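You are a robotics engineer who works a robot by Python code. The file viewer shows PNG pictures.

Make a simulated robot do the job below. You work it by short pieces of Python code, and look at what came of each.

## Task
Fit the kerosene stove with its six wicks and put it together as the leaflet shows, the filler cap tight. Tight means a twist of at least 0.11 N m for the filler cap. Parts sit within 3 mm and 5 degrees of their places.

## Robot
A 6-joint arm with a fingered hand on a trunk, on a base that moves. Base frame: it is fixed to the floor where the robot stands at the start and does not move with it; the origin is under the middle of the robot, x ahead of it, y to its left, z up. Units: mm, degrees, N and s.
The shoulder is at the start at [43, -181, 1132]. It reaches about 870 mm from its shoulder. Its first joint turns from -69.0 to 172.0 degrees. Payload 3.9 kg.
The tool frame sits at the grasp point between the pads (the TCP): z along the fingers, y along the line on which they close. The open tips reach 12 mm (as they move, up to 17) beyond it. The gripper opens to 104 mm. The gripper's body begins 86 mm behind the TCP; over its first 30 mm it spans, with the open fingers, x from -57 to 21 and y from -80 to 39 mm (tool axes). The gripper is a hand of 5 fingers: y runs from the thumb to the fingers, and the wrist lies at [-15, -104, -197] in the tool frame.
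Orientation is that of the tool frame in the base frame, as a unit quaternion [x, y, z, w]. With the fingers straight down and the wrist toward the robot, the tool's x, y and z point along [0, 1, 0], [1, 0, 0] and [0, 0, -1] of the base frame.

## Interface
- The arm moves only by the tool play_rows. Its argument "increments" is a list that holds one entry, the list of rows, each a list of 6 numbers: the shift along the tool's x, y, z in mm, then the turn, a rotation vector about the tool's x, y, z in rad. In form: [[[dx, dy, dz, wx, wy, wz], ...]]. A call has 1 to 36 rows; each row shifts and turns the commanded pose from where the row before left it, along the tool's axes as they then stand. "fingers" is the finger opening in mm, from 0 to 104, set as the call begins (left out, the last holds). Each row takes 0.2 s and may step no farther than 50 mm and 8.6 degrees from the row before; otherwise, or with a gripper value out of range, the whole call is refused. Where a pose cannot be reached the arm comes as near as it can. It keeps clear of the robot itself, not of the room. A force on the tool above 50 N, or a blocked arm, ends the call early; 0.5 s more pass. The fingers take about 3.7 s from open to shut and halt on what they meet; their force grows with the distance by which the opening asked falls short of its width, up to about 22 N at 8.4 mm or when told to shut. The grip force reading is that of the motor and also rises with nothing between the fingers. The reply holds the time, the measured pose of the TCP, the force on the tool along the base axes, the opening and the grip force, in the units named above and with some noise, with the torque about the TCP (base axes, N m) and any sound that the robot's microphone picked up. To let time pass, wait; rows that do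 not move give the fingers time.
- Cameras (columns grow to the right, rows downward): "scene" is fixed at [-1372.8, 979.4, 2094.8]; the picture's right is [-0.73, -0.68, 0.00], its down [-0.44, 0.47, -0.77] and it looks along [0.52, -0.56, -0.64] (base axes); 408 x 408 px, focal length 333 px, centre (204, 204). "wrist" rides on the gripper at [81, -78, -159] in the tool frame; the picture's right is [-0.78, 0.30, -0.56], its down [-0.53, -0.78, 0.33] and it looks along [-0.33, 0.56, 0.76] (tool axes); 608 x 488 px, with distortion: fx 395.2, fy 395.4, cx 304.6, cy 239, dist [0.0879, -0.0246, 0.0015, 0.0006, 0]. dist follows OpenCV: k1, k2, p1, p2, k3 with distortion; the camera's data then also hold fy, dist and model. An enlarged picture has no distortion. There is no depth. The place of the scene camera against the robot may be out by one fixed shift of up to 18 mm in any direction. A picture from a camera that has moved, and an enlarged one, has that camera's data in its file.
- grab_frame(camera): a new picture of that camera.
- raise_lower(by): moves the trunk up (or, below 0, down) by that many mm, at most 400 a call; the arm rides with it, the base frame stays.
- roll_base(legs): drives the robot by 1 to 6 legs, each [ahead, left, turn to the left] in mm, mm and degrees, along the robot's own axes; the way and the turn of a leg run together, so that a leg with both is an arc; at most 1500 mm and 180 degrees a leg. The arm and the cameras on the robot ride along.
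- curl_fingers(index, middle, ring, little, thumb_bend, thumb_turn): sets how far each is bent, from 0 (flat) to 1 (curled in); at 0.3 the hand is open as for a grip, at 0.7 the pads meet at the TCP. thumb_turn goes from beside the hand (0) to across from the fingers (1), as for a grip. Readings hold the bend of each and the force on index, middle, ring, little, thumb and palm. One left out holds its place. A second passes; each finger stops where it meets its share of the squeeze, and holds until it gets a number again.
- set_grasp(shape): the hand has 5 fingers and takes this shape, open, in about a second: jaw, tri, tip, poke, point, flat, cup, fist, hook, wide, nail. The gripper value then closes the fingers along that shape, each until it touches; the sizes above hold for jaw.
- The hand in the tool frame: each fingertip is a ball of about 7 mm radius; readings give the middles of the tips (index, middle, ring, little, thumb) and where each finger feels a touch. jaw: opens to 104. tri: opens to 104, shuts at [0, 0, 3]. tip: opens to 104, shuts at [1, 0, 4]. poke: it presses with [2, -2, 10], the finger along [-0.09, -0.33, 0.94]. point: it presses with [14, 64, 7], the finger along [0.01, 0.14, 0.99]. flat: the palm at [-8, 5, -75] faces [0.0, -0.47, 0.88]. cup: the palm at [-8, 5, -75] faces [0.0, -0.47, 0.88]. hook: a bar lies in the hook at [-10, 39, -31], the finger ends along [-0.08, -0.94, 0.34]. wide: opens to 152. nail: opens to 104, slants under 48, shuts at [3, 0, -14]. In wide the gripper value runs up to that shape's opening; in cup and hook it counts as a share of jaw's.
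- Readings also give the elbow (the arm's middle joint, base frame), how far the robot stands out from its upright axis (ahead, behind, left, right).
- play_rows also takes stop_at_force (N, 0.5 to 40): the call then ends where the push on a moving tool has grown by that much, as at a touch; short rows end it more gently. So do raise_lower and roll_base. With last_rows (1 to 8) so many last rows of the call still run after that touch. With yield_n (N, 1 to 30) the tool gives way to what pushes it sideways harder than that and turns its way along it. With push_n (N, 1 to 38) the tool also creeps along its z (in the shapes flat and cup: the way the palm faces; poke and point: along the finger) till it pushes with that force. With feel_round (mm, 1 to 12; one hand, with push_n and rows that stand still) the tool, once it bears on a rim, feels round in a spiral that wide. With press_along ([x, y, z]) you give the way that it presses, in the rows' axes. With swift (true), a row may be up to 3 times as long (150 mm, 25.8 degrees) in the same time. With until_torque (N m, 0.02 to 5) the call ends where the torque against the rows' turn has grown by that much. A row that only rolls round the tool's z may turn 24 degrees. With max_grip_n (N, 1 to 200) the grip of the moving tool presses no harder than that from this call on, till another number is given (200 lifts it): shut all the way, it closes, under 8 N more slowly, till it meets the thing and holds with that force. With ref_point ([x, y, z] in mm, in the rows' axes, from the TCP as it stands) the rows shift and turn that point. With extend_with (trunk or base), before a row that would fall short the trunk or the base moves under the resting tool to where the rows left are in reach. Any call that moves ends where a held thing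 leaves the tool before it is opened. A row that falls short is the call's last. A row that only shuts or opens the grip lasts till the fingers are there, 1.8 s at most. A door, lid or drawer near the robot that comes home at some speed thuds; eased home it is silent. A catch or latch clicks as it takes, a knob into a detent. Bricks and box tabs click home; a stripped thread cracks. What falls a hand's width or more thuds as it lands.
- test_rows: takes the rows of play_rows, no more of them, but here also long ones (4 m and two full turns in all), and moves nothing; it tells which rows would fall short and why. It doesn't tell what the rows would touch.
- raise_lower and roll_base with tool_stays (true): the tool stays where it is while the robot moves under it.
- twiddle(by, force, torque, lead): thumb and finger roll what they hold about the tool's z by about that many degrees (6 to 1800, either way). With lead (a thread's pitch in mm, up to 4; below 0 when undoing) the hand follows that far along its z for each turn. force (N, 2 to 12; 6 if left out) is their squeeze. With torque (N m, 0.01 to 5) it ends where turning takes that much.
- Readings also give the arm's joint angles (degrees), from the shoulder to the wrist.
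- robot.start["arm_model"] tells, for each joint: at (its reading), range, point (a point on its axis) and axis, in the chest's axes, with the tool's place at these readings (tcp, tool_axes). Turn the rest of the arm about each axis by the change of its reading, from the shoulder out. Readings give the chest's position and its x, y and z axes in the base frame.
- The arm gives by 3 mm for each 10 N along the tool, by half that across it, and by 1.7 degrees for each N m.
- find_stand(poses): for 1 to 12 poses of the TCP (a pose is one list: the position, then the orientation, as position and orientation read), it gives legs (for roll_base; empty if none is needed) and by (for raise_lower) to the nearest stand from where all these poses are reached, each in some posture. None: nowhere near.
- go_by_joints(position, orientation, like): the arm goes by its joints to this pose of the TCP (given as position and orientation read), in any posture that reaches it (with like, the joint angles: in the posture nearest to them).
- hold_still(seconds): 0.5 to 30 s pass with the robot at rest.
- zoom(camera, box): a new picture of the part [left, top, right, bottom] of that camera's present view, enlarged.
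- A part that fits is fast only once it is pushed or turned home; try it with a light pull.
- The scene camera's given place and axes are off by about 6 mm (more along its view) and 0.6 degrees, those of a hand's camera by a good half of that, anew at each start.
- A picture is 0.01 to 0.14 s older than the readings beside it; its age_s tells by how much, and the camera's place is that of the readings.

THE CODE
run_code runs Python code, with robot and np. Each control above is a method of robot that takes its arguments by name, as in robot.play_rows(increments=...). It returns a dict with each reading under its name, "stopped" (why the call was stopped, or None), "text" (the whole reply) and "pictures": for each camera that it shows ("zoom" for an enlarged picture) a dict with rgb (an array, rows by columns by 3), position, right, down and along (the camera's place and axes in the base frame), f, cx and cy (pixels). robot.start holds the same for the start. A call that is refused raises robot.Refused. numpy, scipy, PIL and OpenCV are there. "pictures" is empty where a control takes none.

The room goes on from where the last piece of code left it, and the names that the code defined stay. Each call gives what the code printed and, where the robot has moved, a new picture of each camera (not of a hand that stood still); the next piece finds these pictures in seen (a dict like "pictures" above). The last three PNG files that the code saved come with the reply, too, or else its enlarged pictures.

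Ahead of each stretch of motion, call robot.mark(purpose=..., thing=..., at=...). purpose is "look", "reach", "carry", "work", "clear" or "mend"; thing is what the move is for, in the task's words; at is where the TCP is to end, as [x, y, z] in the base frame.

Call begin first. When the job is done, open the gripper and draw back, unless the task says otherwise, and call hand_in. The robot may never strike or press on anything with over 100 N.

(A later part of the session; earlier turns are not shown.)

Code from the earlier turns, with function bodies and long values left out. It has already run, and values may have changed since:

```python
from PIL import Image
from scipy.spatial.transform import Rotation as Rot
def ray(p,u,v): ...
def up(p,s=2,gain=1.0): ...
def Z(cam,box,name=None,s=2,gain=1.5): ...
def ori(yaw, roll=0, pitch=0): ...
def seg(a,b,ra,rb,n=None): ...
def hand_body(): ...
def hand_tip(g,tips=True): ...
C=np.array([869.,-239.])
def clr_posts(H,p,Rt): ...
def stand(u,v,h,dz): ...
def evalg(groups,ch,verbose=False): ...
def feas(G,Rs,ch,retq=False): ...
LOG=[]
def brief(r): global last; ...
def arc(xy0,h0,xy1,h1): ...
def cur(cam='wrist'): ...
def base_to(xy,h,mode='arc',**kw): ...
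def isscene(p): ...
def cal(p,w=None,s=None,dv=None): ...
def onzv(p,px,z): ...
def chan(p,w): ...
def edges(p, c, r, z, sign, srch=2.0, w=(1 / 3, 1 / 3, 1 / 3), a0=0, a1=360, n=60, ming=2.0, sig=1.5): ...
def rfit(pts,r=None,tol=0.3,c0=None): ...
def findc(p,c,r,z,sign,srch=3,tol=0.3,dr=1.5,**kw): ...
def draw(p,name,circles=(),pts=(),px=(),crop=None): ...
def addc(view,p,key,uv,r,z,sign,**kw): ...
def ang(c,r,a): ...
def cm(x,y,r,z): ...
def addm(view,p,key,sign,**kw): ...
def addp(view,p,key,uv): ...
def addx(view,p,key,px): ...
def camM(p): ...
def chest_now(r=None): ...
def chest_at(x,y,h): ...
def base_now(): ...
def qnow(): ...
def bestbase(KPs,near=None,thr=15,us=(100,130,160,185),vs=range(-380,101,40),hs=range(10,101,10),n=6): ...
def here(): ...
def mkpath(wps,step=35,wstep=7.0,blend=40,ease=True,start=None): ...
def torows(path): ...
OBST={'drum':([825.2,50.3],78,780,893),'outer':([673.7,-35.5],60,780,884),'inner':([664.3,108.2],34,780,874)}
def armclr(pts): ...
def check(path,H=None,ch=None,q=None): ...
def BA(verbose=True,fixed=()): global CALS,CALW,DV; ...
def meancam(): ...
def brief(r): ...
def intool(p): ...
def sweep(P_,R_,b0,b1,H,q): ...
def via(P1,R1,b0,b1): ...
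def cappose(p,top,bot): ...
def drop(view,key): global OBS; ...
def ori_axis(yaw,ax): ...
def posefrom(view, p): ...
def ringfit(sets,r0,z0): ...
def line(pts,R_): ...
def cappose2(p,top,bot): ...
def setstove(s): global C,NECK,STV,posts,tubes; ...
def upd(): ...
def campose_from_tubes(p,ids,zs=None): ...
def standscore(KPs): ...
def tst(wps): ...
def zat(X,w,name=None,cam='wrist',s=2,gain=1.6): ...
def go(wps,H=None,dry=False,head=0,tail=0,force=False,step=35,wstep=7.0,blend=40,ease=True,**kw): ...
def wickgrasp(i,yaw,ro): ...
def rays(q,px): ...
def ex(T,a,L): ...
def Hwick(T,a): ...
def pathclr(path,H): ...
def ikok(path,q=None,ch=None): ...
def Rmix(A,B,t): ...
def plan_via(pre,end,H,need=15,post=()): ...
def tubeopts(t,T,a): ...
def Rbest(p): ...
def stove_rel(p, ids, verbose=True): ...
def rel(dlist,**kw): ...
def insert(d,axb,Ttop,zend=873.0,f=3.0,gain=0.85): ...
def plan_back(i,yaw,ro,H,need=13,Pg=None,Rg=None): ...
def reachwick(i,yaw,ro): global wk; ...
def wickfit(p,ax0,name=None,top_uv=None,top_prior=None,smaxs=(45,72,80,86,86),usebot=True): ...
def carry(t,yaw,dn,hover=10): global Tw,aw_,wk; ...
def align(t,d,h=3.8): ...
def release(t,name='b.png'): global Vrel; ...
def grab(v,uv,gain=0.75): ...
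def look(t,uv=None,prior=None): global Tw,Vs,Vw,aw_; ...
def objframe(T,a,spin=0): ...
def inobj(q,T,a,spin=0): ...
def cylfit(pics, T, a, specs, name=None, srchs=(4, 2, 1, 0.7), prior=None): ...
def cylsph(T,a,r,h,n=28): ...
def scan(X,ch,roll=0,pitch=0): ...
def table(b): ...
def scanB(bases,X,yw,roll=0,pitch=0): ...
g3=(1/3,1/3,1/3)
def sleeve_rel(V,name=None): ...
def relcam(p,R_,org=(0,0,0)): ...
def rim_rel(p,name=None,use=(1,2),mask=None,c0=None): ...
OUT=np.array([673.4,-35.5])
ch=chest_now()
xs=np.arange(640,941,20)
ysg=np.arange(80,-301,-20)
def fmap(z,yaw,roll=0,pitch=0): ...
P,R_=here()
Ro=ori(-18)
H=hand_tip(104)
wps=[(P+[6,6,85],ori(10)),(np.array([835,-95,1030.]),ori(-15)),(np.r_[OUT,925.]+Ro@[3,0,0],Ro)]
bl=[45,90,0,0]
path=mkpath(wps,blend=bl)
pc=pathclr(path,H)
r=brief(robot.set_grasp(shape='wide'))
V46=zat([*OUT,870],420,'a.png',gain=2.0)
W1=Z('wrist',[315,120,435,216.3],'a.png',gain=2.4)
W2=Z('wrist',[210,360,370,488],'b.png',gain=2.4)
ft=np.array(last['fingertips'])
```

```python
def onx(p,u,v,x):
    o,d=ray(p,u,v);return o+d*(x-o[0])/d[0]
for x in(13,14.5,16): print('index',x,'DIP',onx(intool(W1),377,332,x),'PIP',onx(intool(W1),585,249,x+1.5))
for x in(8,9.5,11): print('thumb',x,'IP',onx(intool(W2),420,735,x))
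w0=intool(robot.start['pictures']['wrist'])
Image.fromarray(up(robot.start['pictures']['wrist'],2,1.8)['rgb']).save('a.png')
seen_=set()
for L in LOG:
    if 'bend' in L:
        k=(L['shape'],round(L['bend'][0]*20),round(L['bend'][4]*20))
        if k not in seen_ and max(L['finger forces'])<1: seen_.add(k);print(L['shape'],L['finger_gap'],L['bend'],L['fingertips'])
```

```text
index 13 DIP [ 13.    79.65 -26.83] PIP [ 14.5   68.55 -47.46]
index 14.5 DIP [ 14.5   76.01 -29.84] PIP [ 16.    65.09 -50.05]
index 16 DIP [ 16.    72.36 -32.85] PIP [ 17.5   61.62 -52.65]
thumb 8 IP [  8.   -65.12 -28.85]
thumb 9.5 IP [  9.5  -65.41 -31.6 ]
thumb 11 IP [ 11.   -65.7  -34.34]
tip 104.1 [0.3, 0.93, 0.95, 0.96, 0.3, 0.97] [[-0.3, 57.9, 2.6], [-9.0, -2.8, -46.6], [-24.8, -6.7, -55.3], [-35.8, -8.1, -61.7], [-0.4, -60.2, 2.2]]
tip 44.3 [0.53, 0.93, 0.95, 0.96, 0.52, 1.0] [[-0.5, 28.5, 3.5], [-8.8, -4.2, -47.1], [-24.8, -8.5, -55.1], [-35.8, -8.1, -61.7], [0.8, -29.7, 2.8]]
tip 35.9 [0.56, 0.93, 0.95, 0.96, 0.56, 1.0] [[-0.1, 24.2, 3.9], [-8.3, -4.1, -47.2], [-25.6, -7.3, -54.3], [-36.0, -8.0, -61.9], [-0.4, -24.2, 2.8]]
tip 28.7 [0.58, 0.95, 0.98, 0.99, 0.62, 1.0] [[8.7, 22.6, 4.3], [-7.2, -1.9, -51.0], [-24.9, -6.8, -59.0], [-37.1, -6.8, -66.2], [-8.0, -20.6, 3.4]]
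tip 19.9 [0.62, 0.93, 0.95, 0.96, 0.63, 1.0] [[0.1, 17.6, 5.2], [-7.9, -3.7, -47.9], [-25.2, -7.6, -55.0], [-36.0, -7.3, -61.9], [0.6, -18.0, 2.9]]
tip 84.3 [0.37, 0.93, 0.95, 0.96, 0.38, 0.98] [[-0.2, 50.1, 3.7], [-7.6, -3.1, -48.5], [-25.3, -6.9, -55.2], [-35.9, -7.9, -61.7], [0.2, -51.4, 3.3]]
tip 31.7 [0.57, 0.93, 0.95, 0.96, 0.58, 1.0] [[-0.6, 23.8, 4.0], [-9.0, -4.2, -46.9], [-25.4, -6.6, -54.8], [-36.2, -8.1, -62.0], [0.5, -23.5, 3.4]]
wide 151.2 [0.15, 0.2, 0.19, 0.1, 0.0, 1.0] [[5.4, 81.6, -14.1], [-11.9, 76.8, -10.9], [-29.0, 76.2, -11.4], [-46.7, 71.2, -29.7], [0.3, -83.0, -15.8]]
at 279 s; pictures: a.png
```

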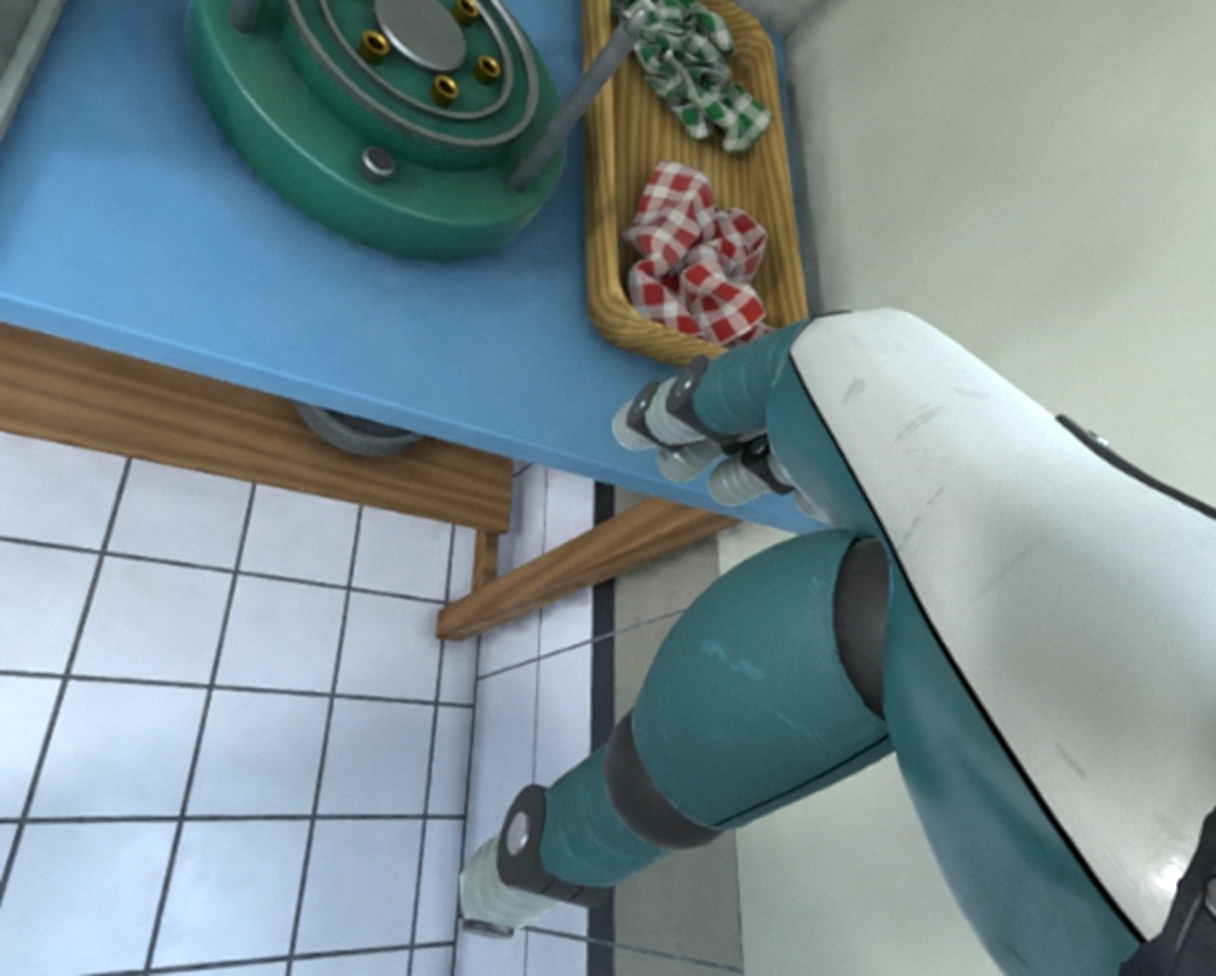

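```python
P,R_=here();Rb=Rbest(V46)
SPO=[(56.3,0,1,'all',g3),(59.4,-95,0,'near',g3)]
To,ao=cylfit([V46],Rb.T@(np.r_[OUT,882.6]-P),Rb.T@[0,0,-1.],SPO[:1],'a.png',srchs=(2.5,1,0.7),prior=[3,3,1,.002,.002])
print(P+Rb@To)
w=inobj(intool(V46),To,ao);az=np.degrees(np.arctan2(w['position'][1],w['position'][0]))
ZO=[];pp=[]
for z0,sg in((-6,1),(-89.3,-1)):
    px=edges(w,np.zeros(2),59.4,z0,sg,0.8,a0=az-45,a1=az+45,n=40);pp+=list(px)
    zs=np.linspace(z0-4,z0+4,161);ZO.append(zs[np.argmin([np.median(np.abs(np.linalg.norm(onzv(w,px,z)[:,:2],axis=1)-59.4)) for z in zs])])
print(ZO)
draw(w,'a.png',circles=[((0,0),56.3,0),((0,0),59.4,-95)],px=pp)
ch=chest_now()
for roll in(0,-6,-10):
    print(roll,[scan(X,ch,roll)[:6].tolist() for X in([676,-30,863],[830,-100,1080],[861,-240,1080],[861,-240,925])])
```

```text
top [-2.32 -2.9  41.01] axis [-0.0008, -0.0042, 1.0] pts [55] inl 55 med 0.06
[673.02 -35.85 882.58]
[np.float64(-6.8), np.float64(-90.95)]
0 [[19, 24, 29, 32, 35, 33], [12, 15, 20, 21, 24, 22], [20, 18, 16, 14, 12, 11], [21, 22, 21, 20, 19, 17]]
-6 [[23, 28, 31, 35, 33, 31], [16, 21, 23, 23, 21, 20], [18, 16, 13, 11, 10, 11], [22, 22, 21, 19, 17, 15]]
-10 [[26, 29, 33, 34, 32, 30], [20, 24, 24, 21, 19, 19], [17, 14, 10, 8, 9, 10], [23, 22, 20, 18, 16, 14]]
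at 279 s; pictures: a.png
```

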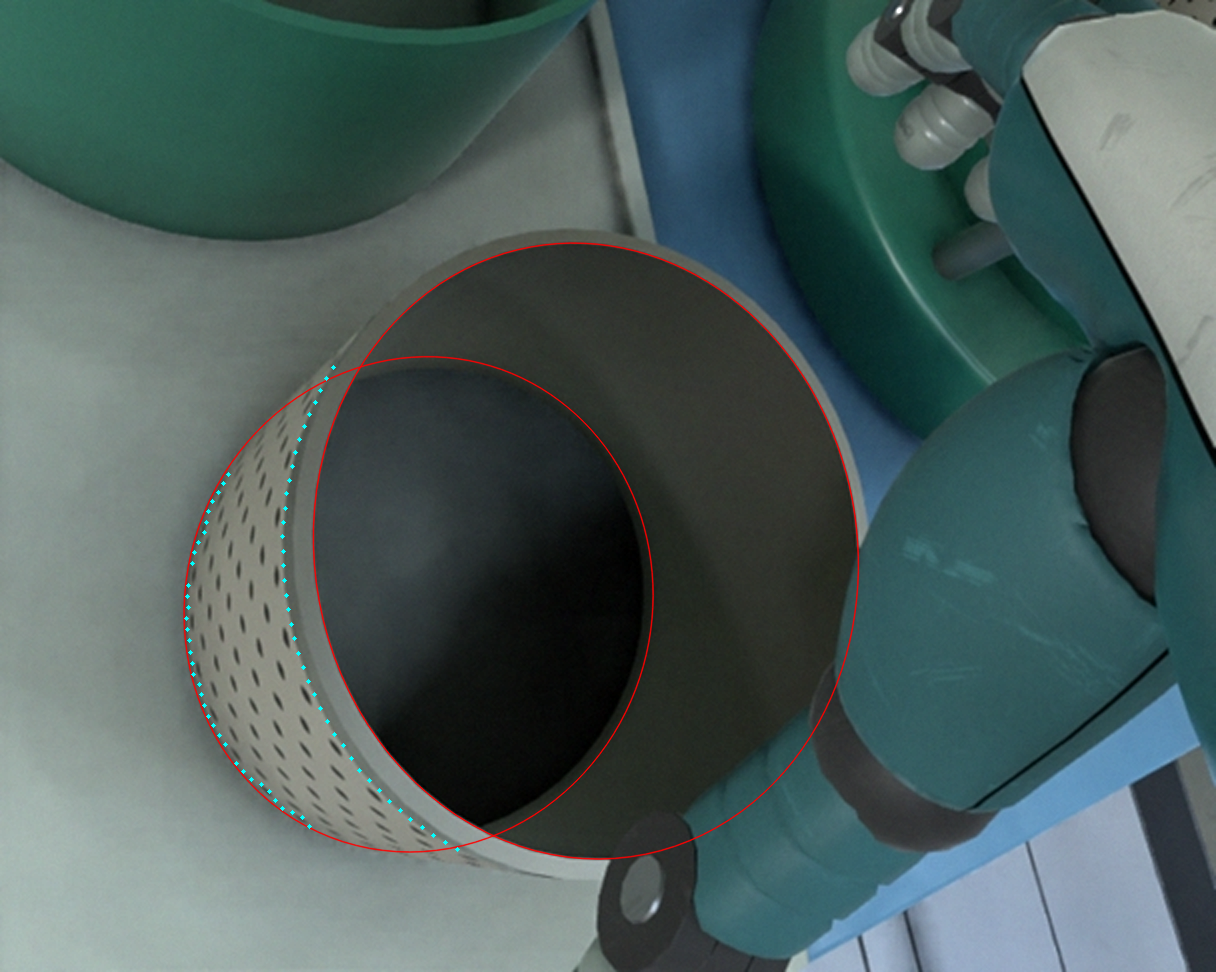

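```python
def hand_wide(g):
    f=np.clip((g-104)/48,0,1);L=hand_body()
    J=np.array([[6,59,3],[-11,59,4],[-28,60,0],[-43,57,-19],[0,-60,2.]]);Wd=np.array([[5.4,81.6,-14.1],[-11.9,76.8,-10.9],[-29,76.2,-11.4],[-46.7,71.2,-29.7],[0.3,-83,-15.8]]);T=J+(Wd-J)*f
    for k,t in zip([(9,25,-86),(-9,26,-88),(-27,24,-89),(-44,19,-92)],T[:4]):
        m=np.array([t[0],52+13*f,t[2]-40+4*f]);L+=[seg(k,m,12,10),seg(m,t+[0,4,0],10,8)]
    L+=[seg((3,-28,-92),(0,-42-4*f,-52),19,14),seg((0,-42-4*f,-52),T[4]+[0,-3,-1],12,9)]
    return np.vstack(L)
OUT=np.array([673.0,-35.85]);Rg=ori(-18,-6);Tg=np.array([-6,3.5,-20.])
OBST.pop('outer')
end=(np.r_[OUT,882.6]-Rg@Tg,Rg)
robot.mark(purpose='reach',thing='outer sleeve',at=[float(x) for x in end[0]])
r=go([(end[0]+[0,0,28],Rg),end],H=hand_wide(152),step=12,blend=15,fingers=140,tail=1)
print(r['bend'],r['fingertips'])
V47=zat([*OUT,860],440,None,gain=2.0)
P,R_=here()
SPO=[(56.3,0,1,'all',g3),(59.4,-90.9,-1,(-48,48),g3)]
To,ao=cylfit([V47],R_.T@(np.r_[OUT,882.6]-P),R_.T@[0,0,-1.],SPO[:1],'a.png',srchs=(2.5,1,0.7),prior=[3,3,1,.002,.002])
```

```text
rows 8 margin 20 sing 95 err 0.3 arm (197, 'drum') hand (36.4, 'drum') q [  1.  24. 105.  -6. -82.  64.]
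t 280.7 P [672.5 -26.8 862.8] yaw -18.3 z [ 0.03  0.1  -0.99] F [0.3, -0.1, -0.7] T [-0.01, -0.02, -0.01] gap 140.2 gf 0.0 ff [0.0, 0.0, 0.0, 0.0, 0.0, 0.0] stop None
    joints allow a turn about the tool's z of: [60.0, -170.0]
[0.19, 0.2, 0.17, 0.07, 0.0, 1.0] [[5.9, 76.1, -8.9], [-11.9, 77.6, -8.9], [-27.7, 78.2, -10.7], [-44.4, 73.1, -32.7], [0.7, -77.5, -10.1]]
top [ -6.73   3.97 -19.55] axis [-0.1089, 0.0004, 0.9941] pts [46] inl 40 med 0.04
at 281 s; pictures: scene, wrist, a.png
```

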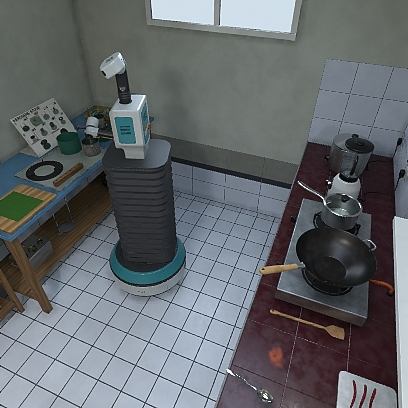

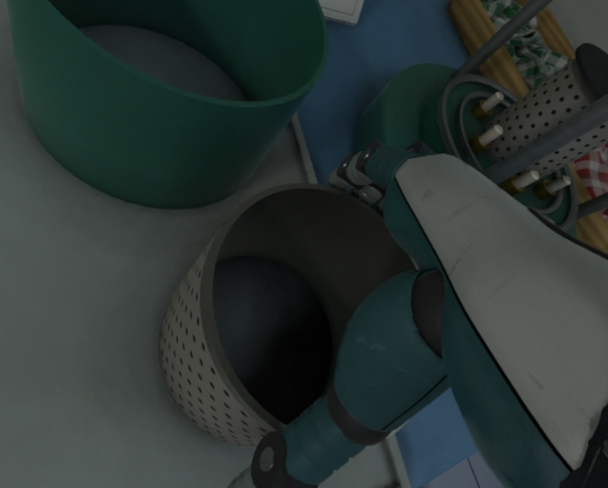

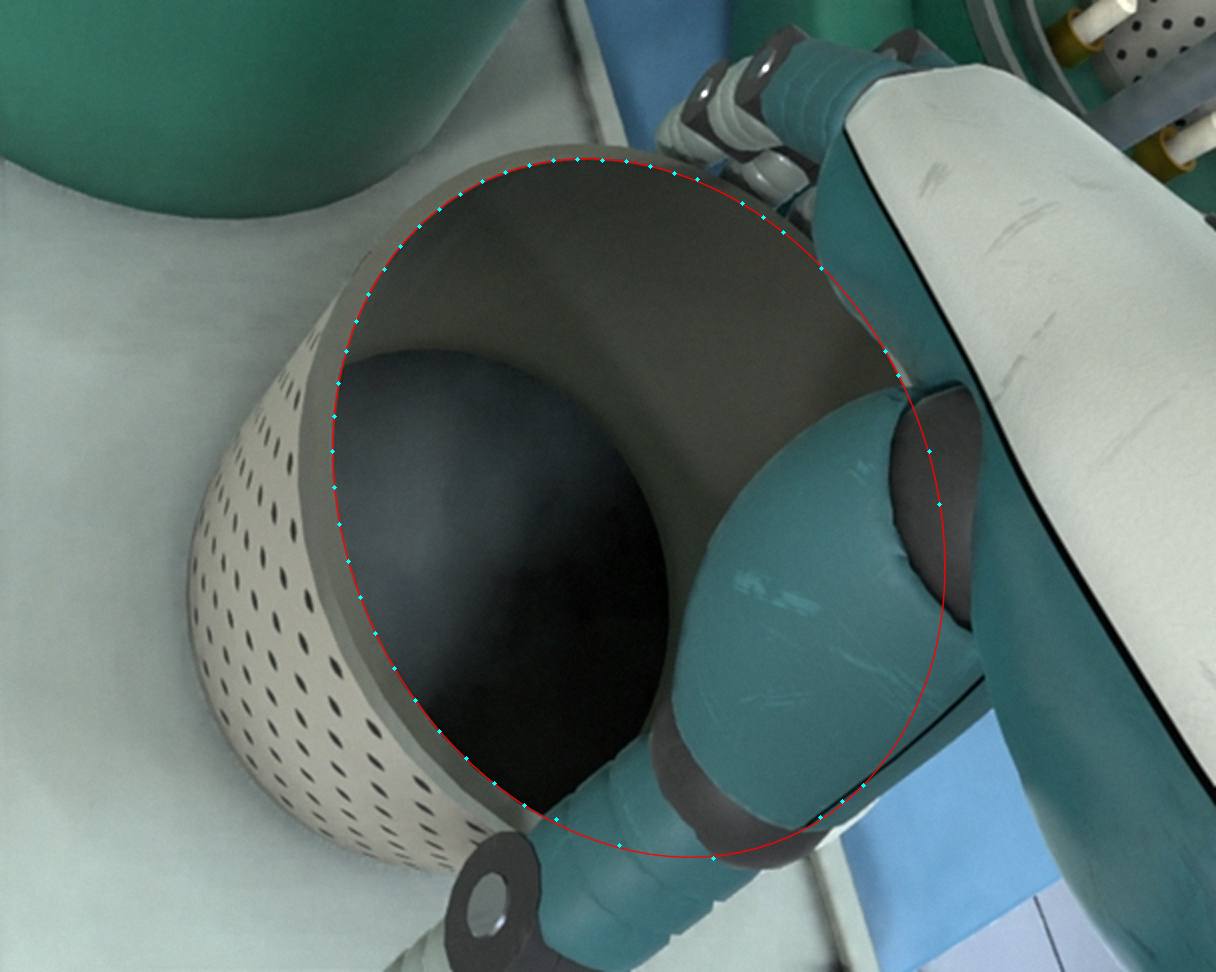

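```python
r=brief(robot.play_rows(increments=[[[0.]*6]*3],fingers=0,max_grip_n=12))
print(r['bend'],r['fingertips'])
V48=zat([*OUT,860],440,None,gain=2.0)
To,ao=cylfit([V48],To,ao,SPO,'a.png',srchs=(3,1.5,0.7,0.5),prior=[3,3,1,.01,.01])
S5=zat([*OUT,880],50,'b.png',cam='scene')
```

```text
t 282.7 P [671.4 -26.1 865. ] yaw -18.3 z [ 0.04  0.11 -0.99] F [-0.9, 0.1, 1.8] T [-0.01, -0.01, 0.03] gap 119.7 gf 12.3 ff [5.2, 5.0, 2.3, 0.0, 13.5, 0.0] stop None
    mean force: [-0.03, 0.01, 0.82]
    touch: [[5.7, 60.3, -16.7], [-9.3, 60.9, 0.1], [-25.8, 58.8, -1.4], -, [0.0, -57.6, -11.6]]
    joints allow a turn about the tool's z of: [60.0, -170.0]
[0.26, 0.26, 0.28, 0.27, 0.19, 0.97] [[5.2, 66.6, -2.3], [-11.2, 66.2, -0.1], [-27.8, 63.7, -1.8], [-42.8, 59.2, -21.2], [1.0, -61.8, -0.8]]
top [ -6.09   1.98 -18.56] axis [-0.1103, -0.0014, 0.9939] pts [48, 63] inl 101 med 0.05
at 283 s; pictures: scene, wrist, a.png, b.png
```

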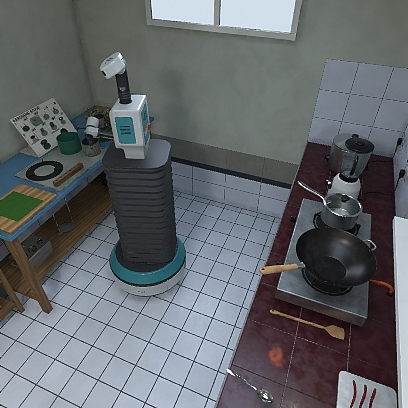

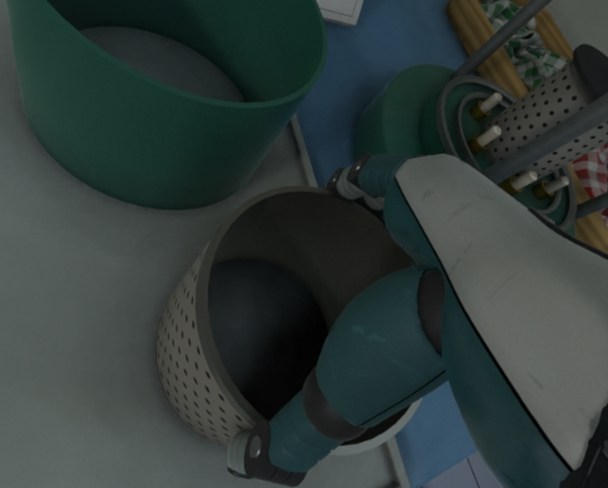

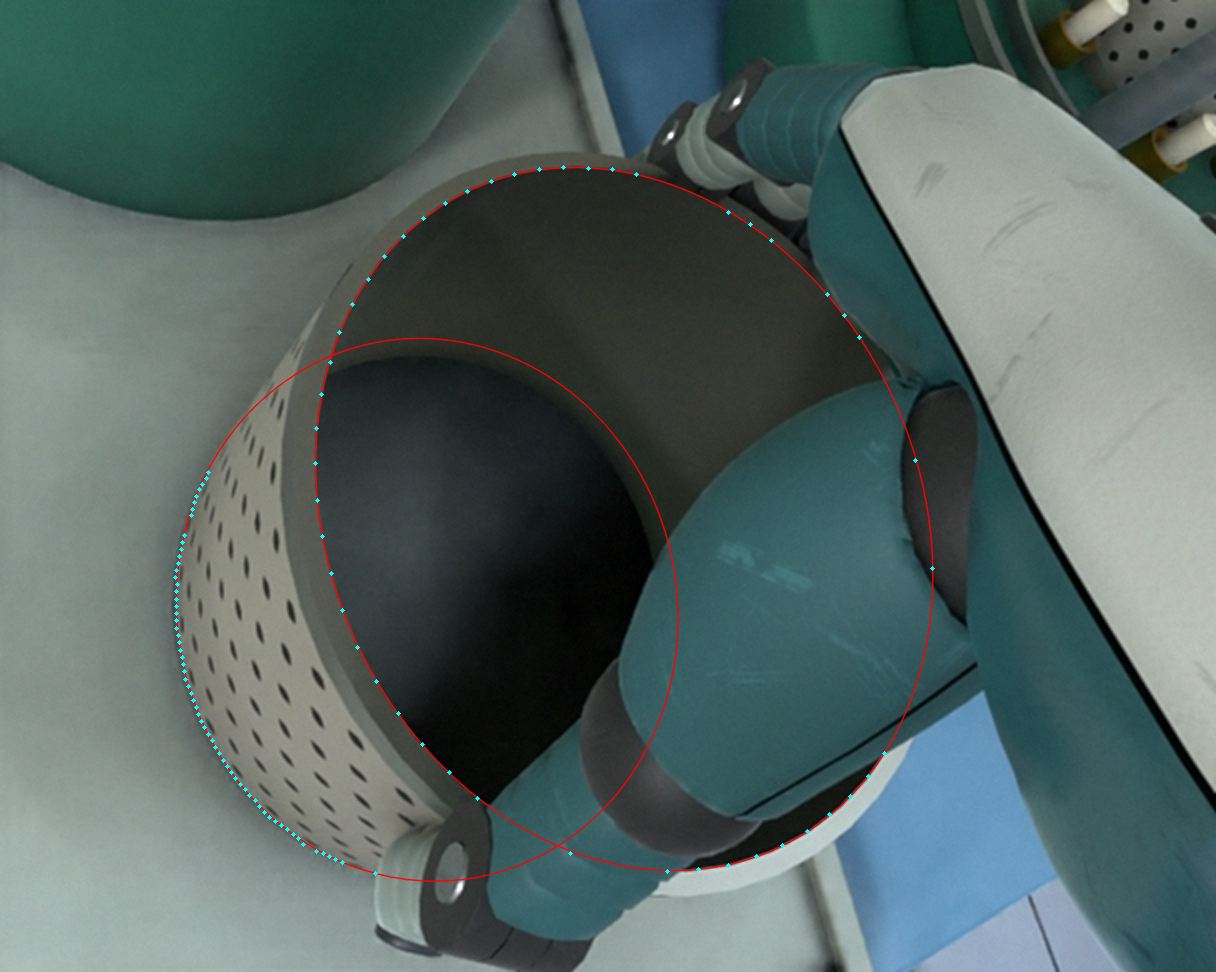

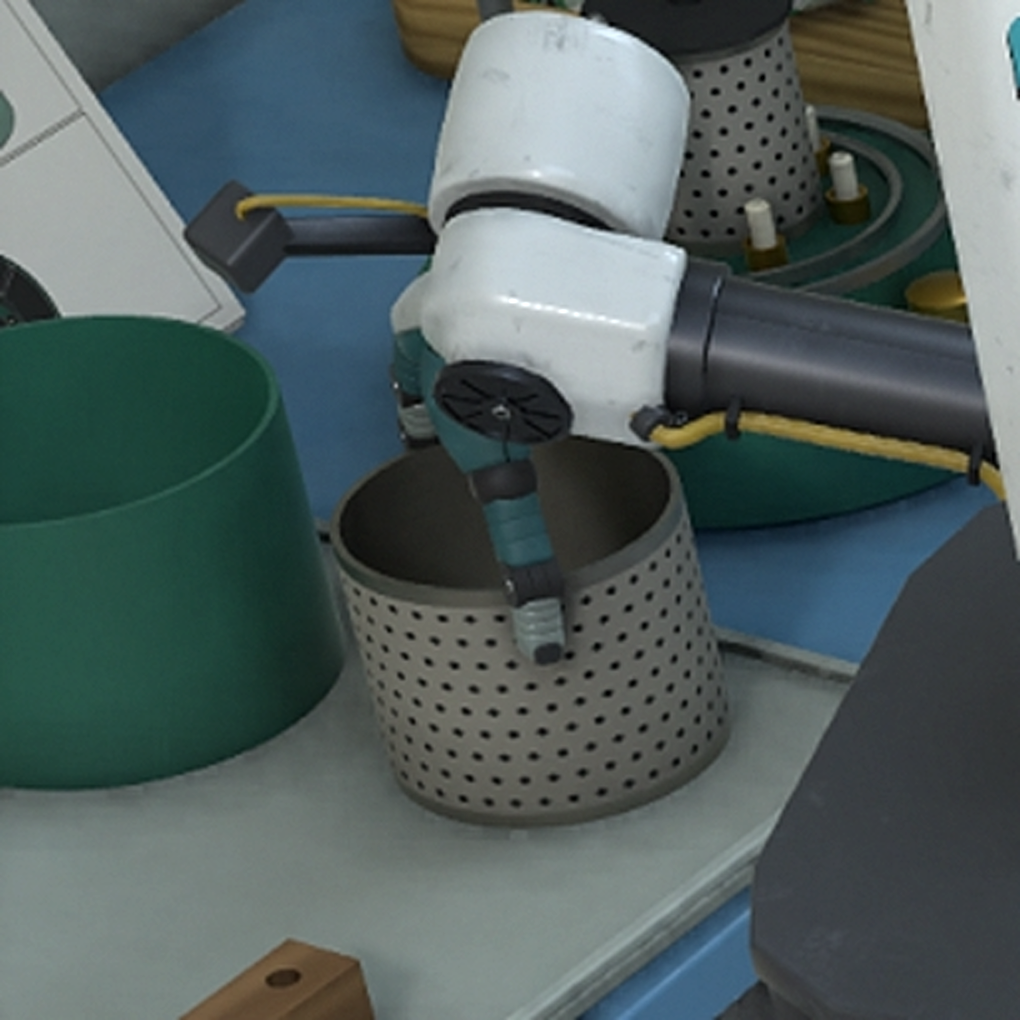

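```python
P,R_=here()
H=np.vstack([hand_wide(120),cylsph(To,ao,59.4,95)])
OBST['knob']=(C.copy(),7,780,953)
Re=ori_axis(-20,ao);bot=lambda x,y,z:np.array([x,y,z],float)-Re@(To+95*ao)
wps=[(P+[0,-3,150],R_),(bot(835,-110,1018),Re),(bot(861,-243,1012),Re),(bot(858.8,-246.2,945),Re)]
bl=[70,60,35,0,0]
path=mkpath(wps,step=28,blend=bl);pc=pathclr(path,H);print(pc.round(),ikok(path))
assert pc[:-2].min()>17 and ikok(path)>5
robot.mark(purpose='carry',thing='outer sleeve',at=[float(x) for x in bot(858.8,-246.2,849.5)])
r=go(wps,H=H,step=28,blend=bl,tail=2)
V49=zat([*C,940],460,None,gain=2.0)
To2,ao2=cylfit([V49],To,ao,SPO,'a.png',srchs=(1.5,0.7,0.5),prior=[3,3,1,.02,.02])
xs_,Rb,Pb=rim_rel(V49,'b.png')
print('d',xs_[:3]-Rb@(To2+95*ao2),'axis',(Rb@ao2).round(3).tolist())
```

```text
[38. 39. 39. 39. 39. 38. 43. 56. 66. 47. 30. 18. 18. 23. 27. 28. 27. 32. 37. 38. 23. 18.] 10.83014247662954
rows 21 margin 12 sing 43 err 0.2 arm (182, 'p0') hand (17.6, 'posts') q [ 19.  63.  74.  37. -70.  49.]
t 288.3 P [ 861.9 -237.3 1020.8] yaw -19.6 z [ 0.04  0.1  -0.99] F [0.0, -0.3, -1.3] T [0.0, -0.01, -0.02] gap 118.4 gf 12.1 ff [3.7, 5.4, 5.1, 0.0, 14.9, 0.1] stop None
    mean force: [-0.2, 0.35, -1.47]
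    touch: [[6.7, 60.3, -15.2], [-10.2, 61.3, 1.3], [-26.1, 58.5, -1.5], -, [-0.1, -56.6, -15.2]]
    joints allow a turn about the tool's z of: [60.0, -70.0]
top [ -6.34   1.97 -17.94] axis [-0.1174, -0.0062, 0.9931] pts [47, 69] inl 109 med 0.05
rims: stove [ 858.66 -246.37  859.88] pts 284 inl 274
d [ -1.05   0.67 -82.82] axis [-0.007, -0.011, -1.0]
at 288 s; pictures: scene, wrist, a.png, b.png
```

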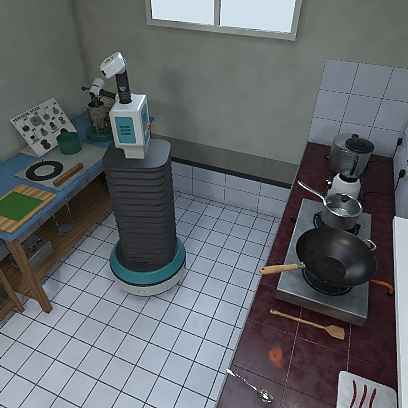

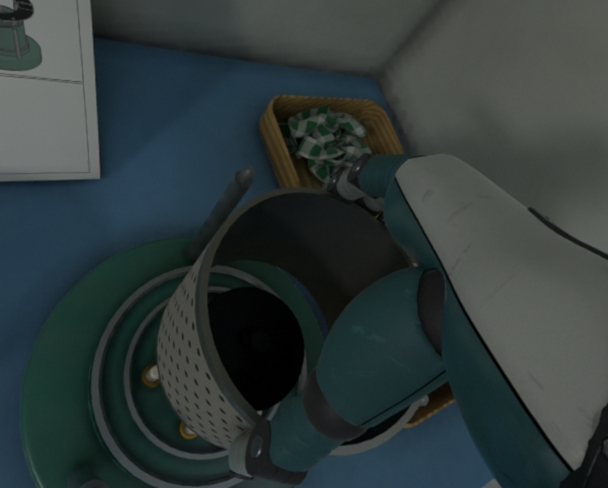

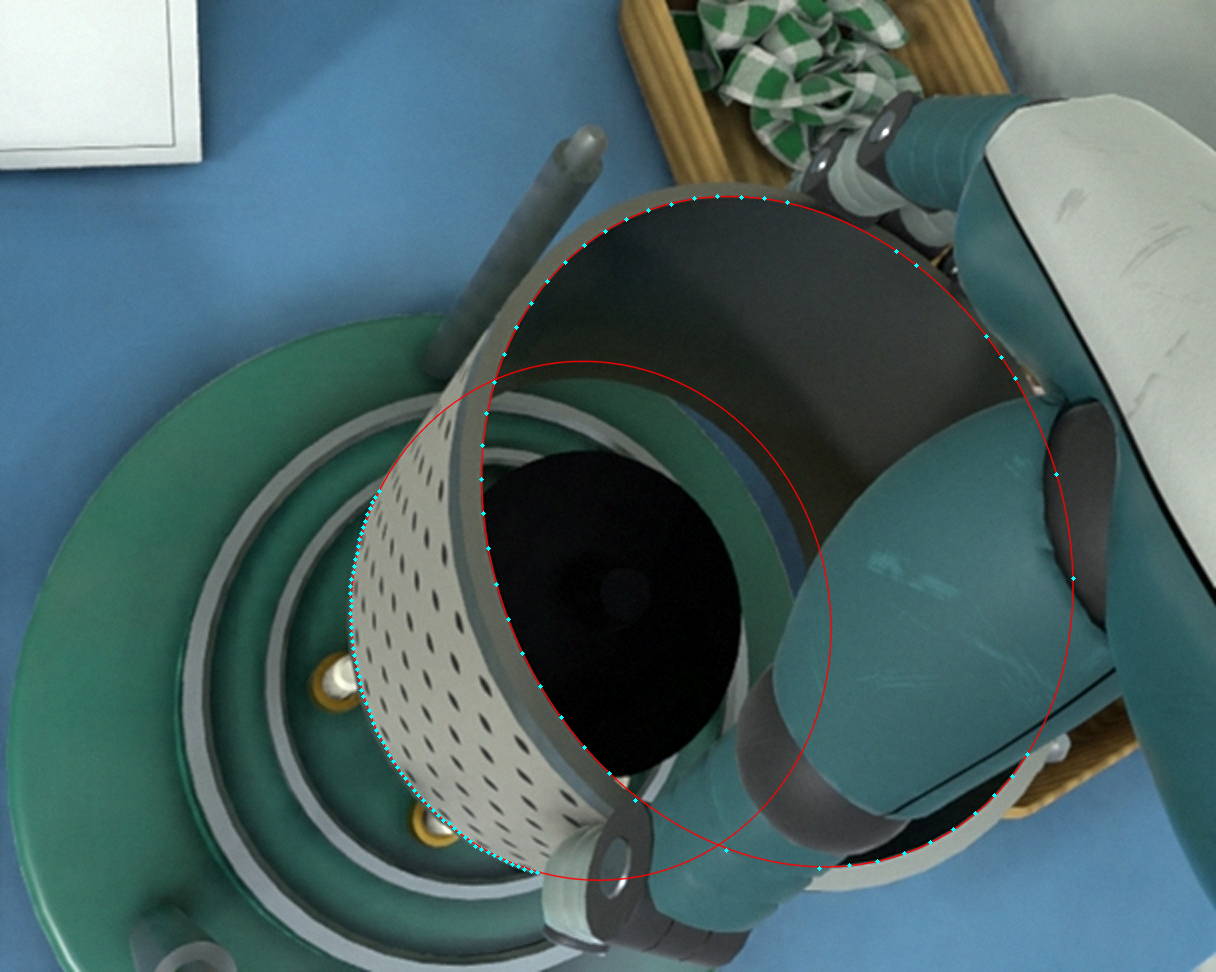

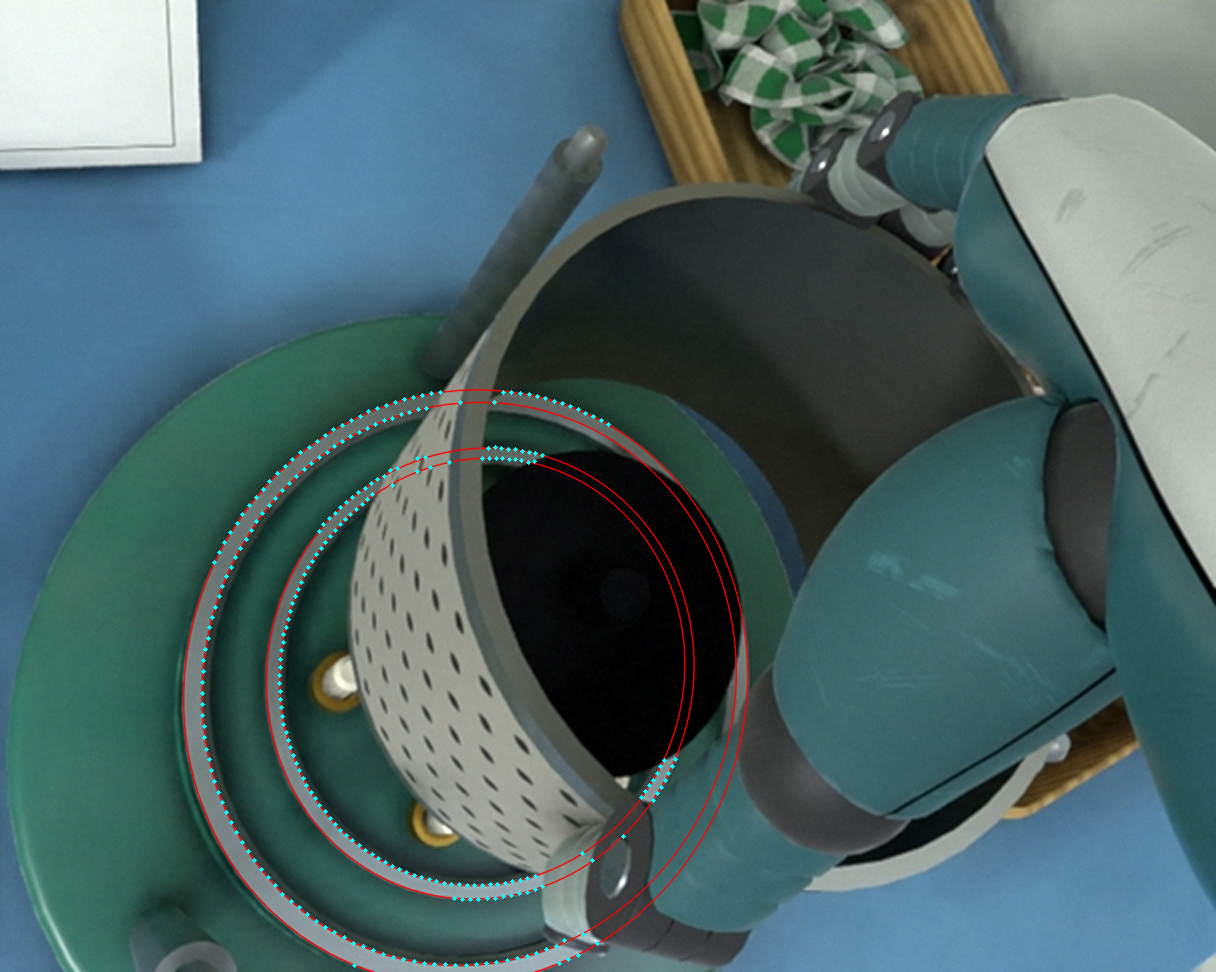

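```python
To,ao=To2,ao2
def target(xs_,Rb,T,a,h,dz,yaw=None):
    # pose (in the frame of the last reading) that puts the part's bottom dz over the tube tops, upright
    P,R_=here();v=Rb@a;ax=np.cross(v,[0,0,-1.]);dR=Rot.from_rotvec(ax).as_matrix()
    return P+xs_[:3]+[0,0,dz]-dR@Rb@(T+h*a),dR@R_
end=target(xs_,Rb,To,ao,95,3.5)
H=hand_wide(120)
r=go([(end[0]+[0,0,55],end[1]),end],H=H,step=5,blend=10,tail=2,stop_at_force=3)
V50=zat([*C,905],460,None,gain=2.0)
To2,ao2=cylfit([V50],To,ao,SPO,'a.png',srchs=(1.0,0.7,0.5),prior=[3,3,1,.02,.02])
xs_,Rb,Pb=rim_rel(V50,'b.png')
print('d',xs_[:3]-Rb@(To2+95*ao2),'axis',(Rb@ao2).round(3).tolist())
```

```text
rows 18 margin 45 sing 48 err 0.1 arm (106, 'p0') hand (20.4, 'inner') q [ 16.  56.  68.  31. -61.  49.]
t 292.4 P [ 860.7 -237.3  943.2] yaw -19.6 z [ 0.04  0.11 -0.99] F [0.2, 0.2, -0.4] T [-0.02, 0.01, 0.01] gap 118.4 gf 11.9 ff [2.8, 5.5, 5.5, 0.1, 14.1, 0.1] stop None
    mean force: [-0.31, -0.15, -1.15]
    touch: [[7.0, 60.4, -15.5], [-9.7, 60.8, 1.0], [-25.4, 59.0, -1.8], -, [0.0, -57.4, -15.1]]
    joints allow a turn about the tool's z of: [60.0, -60.0]
top [ -6.25   1.9  -17.98] axis [-0.113, -0.0091, 0.9936] pts [51, 70] inl 116 med 0.05
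rims: stove [ 858.45 -246.43  859.99] pts 187 inl 177
d [ 0.93 -1.6  -5.08] axis [-0.009, 0.009, -1.0]
at 292 s; pictures: scene, wrist, a.png, b.png
```

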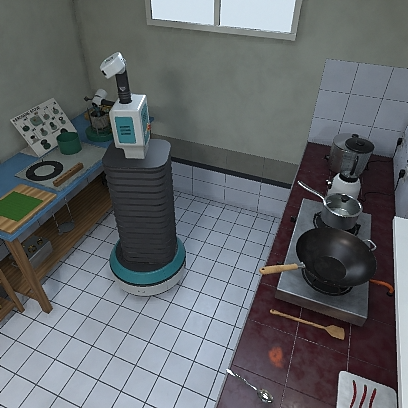

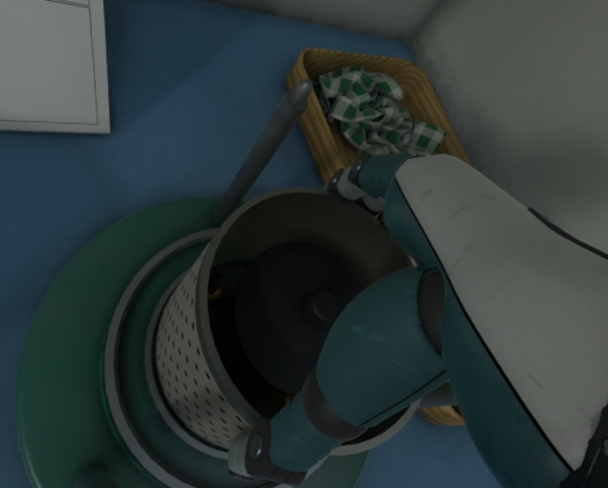

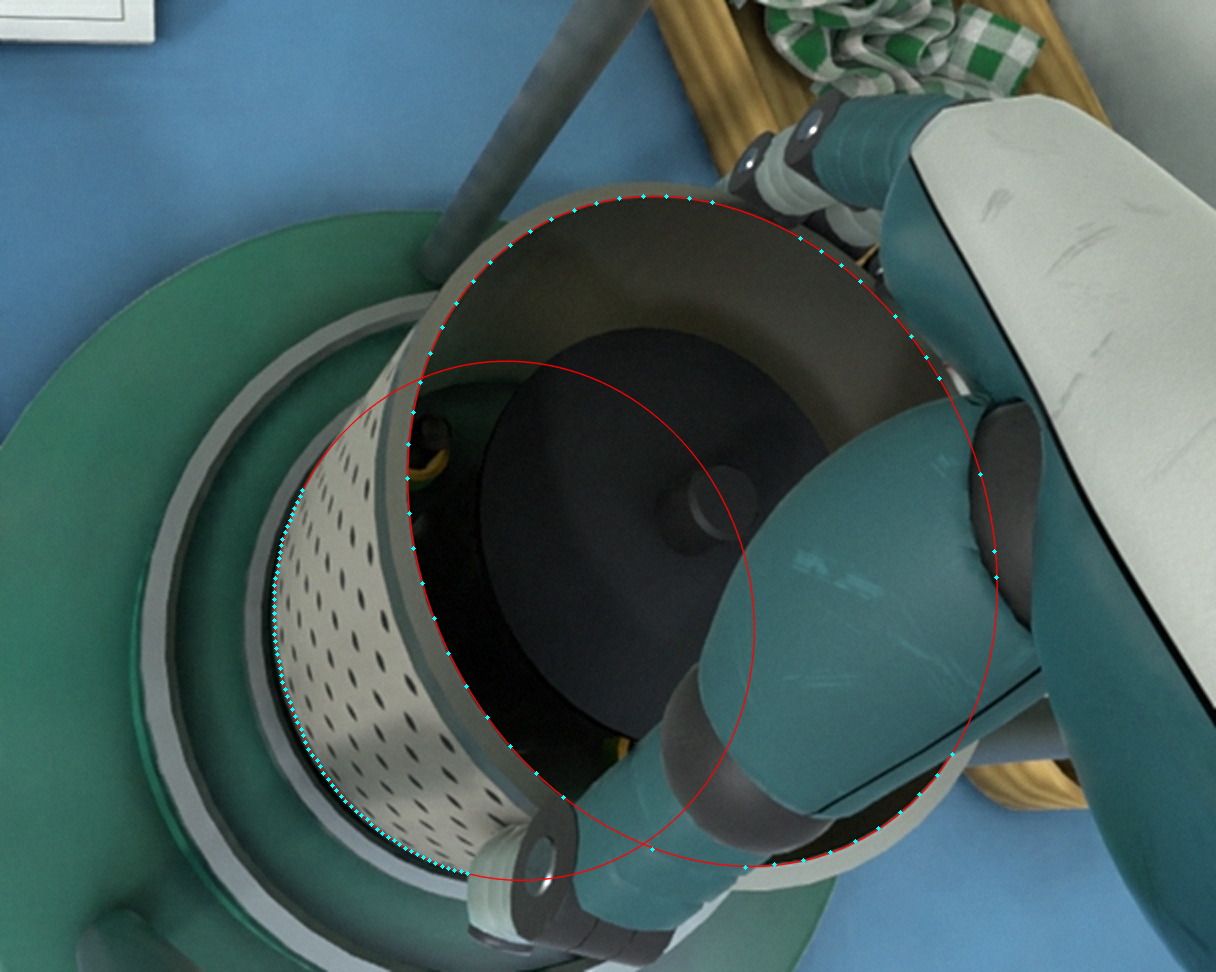

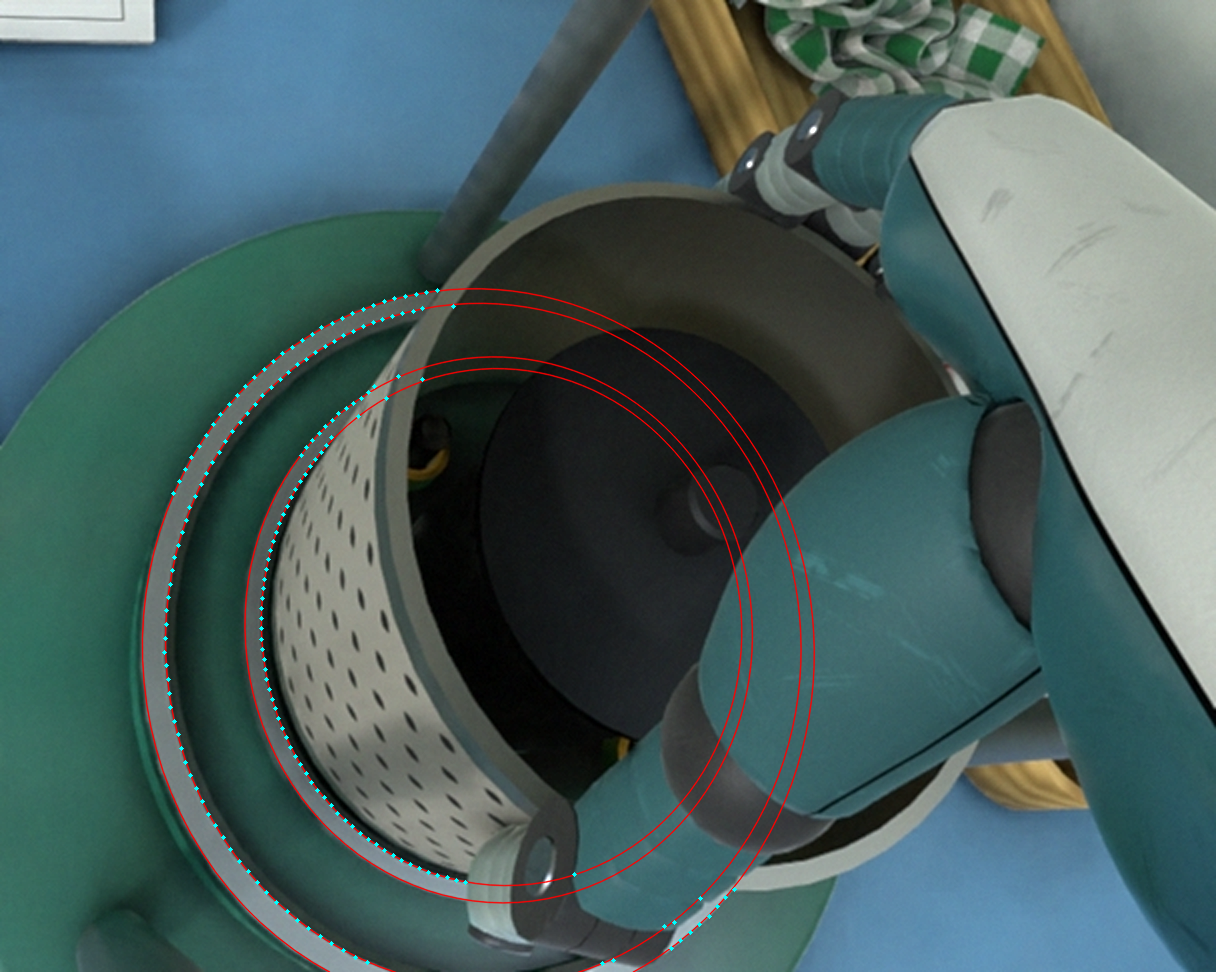

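```python
To,ao=To2,ao2
P,R_=here()
w_=np.cross(Rb@ao,[0,0,-1.])*0.6;dR=Rot.from_rotvec(w_).as_matrix()
d=xs_[:3]-dR@Rb@(To+95*ao);print(d)
rows=[np.r_[R_.T@[d[0]*.85,d[1]*.85,-1.5],R_.T@w_]]+[np.r_[R_.T@[0,0,-z],0,0,0] for z in(2.5,2.5,2.5,2.5,2,1.3,1,1,1,0.7,0,0)]
r=brief(robot.play_rows(increments=[[[float(x) for x in q] for q in rows]],stop_at_force=4.5))
V51=zat([*C,895],460,None,gain=2.0)
To2,ao2=cylfit([V51],To,ao,SPO,'a.png',srchs=(1.5,0.7,0.5),prior=[3,3,2,.02,.02])
xs_,Rb,Pb=rim_rel(V51,'b.png',use=(2,))
print('d',xs_[:3]-Rb@(To2+95*ao2),'axis',(Rb@ao2).round(3).tolist())
S6=zat([*C,890],50,'c.png',cam='scene')
```

```text
[ 0.5  -1.17 -5.12]
t 295.0 P [ 859.3 -239.3  927.8] yaw -19.6 z [ 0.04  0.1  -0.99] F [0.3, 0.0, 0.1] T [-0.04, -0.04, 0.01] gap 118.4 gf 12.1 ff [2.3, 5.7, 5.2, 0.0, 13.2, 0.1] stop stopped in row 11: the force on the tool changed by as much as was asked; the commanded pose now lies on the row's line, as far along as the tool got
    touch: [[6.0, 59.3, -17.2], [-10.1, 60.7, 0.5], [-26.1, 58.5, -1.4], -, [-0.3, -56.7, -14.6]]
    joints allow a turn about the tool's z of: [60.0, -60.0]
    stopped in row 11: the force on the tool changed by as much as was asked; the commanded pose now lies on the row's line, as far along as the tool got
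top [ -6.04   1.87 -17.98] axis [-0.106, -0.0096, 0.9943] pts [47, 70] inl 102 med 0.09
rims: stove [ 858.53 -246.1   858.79] pts 121 inl 118
d [-0.13 -0.11  9.8 ] axis [-0.002, 0.008, -1.0]
at 295 s; pictures: scene, wrist, a.png, b.png, c.png
```

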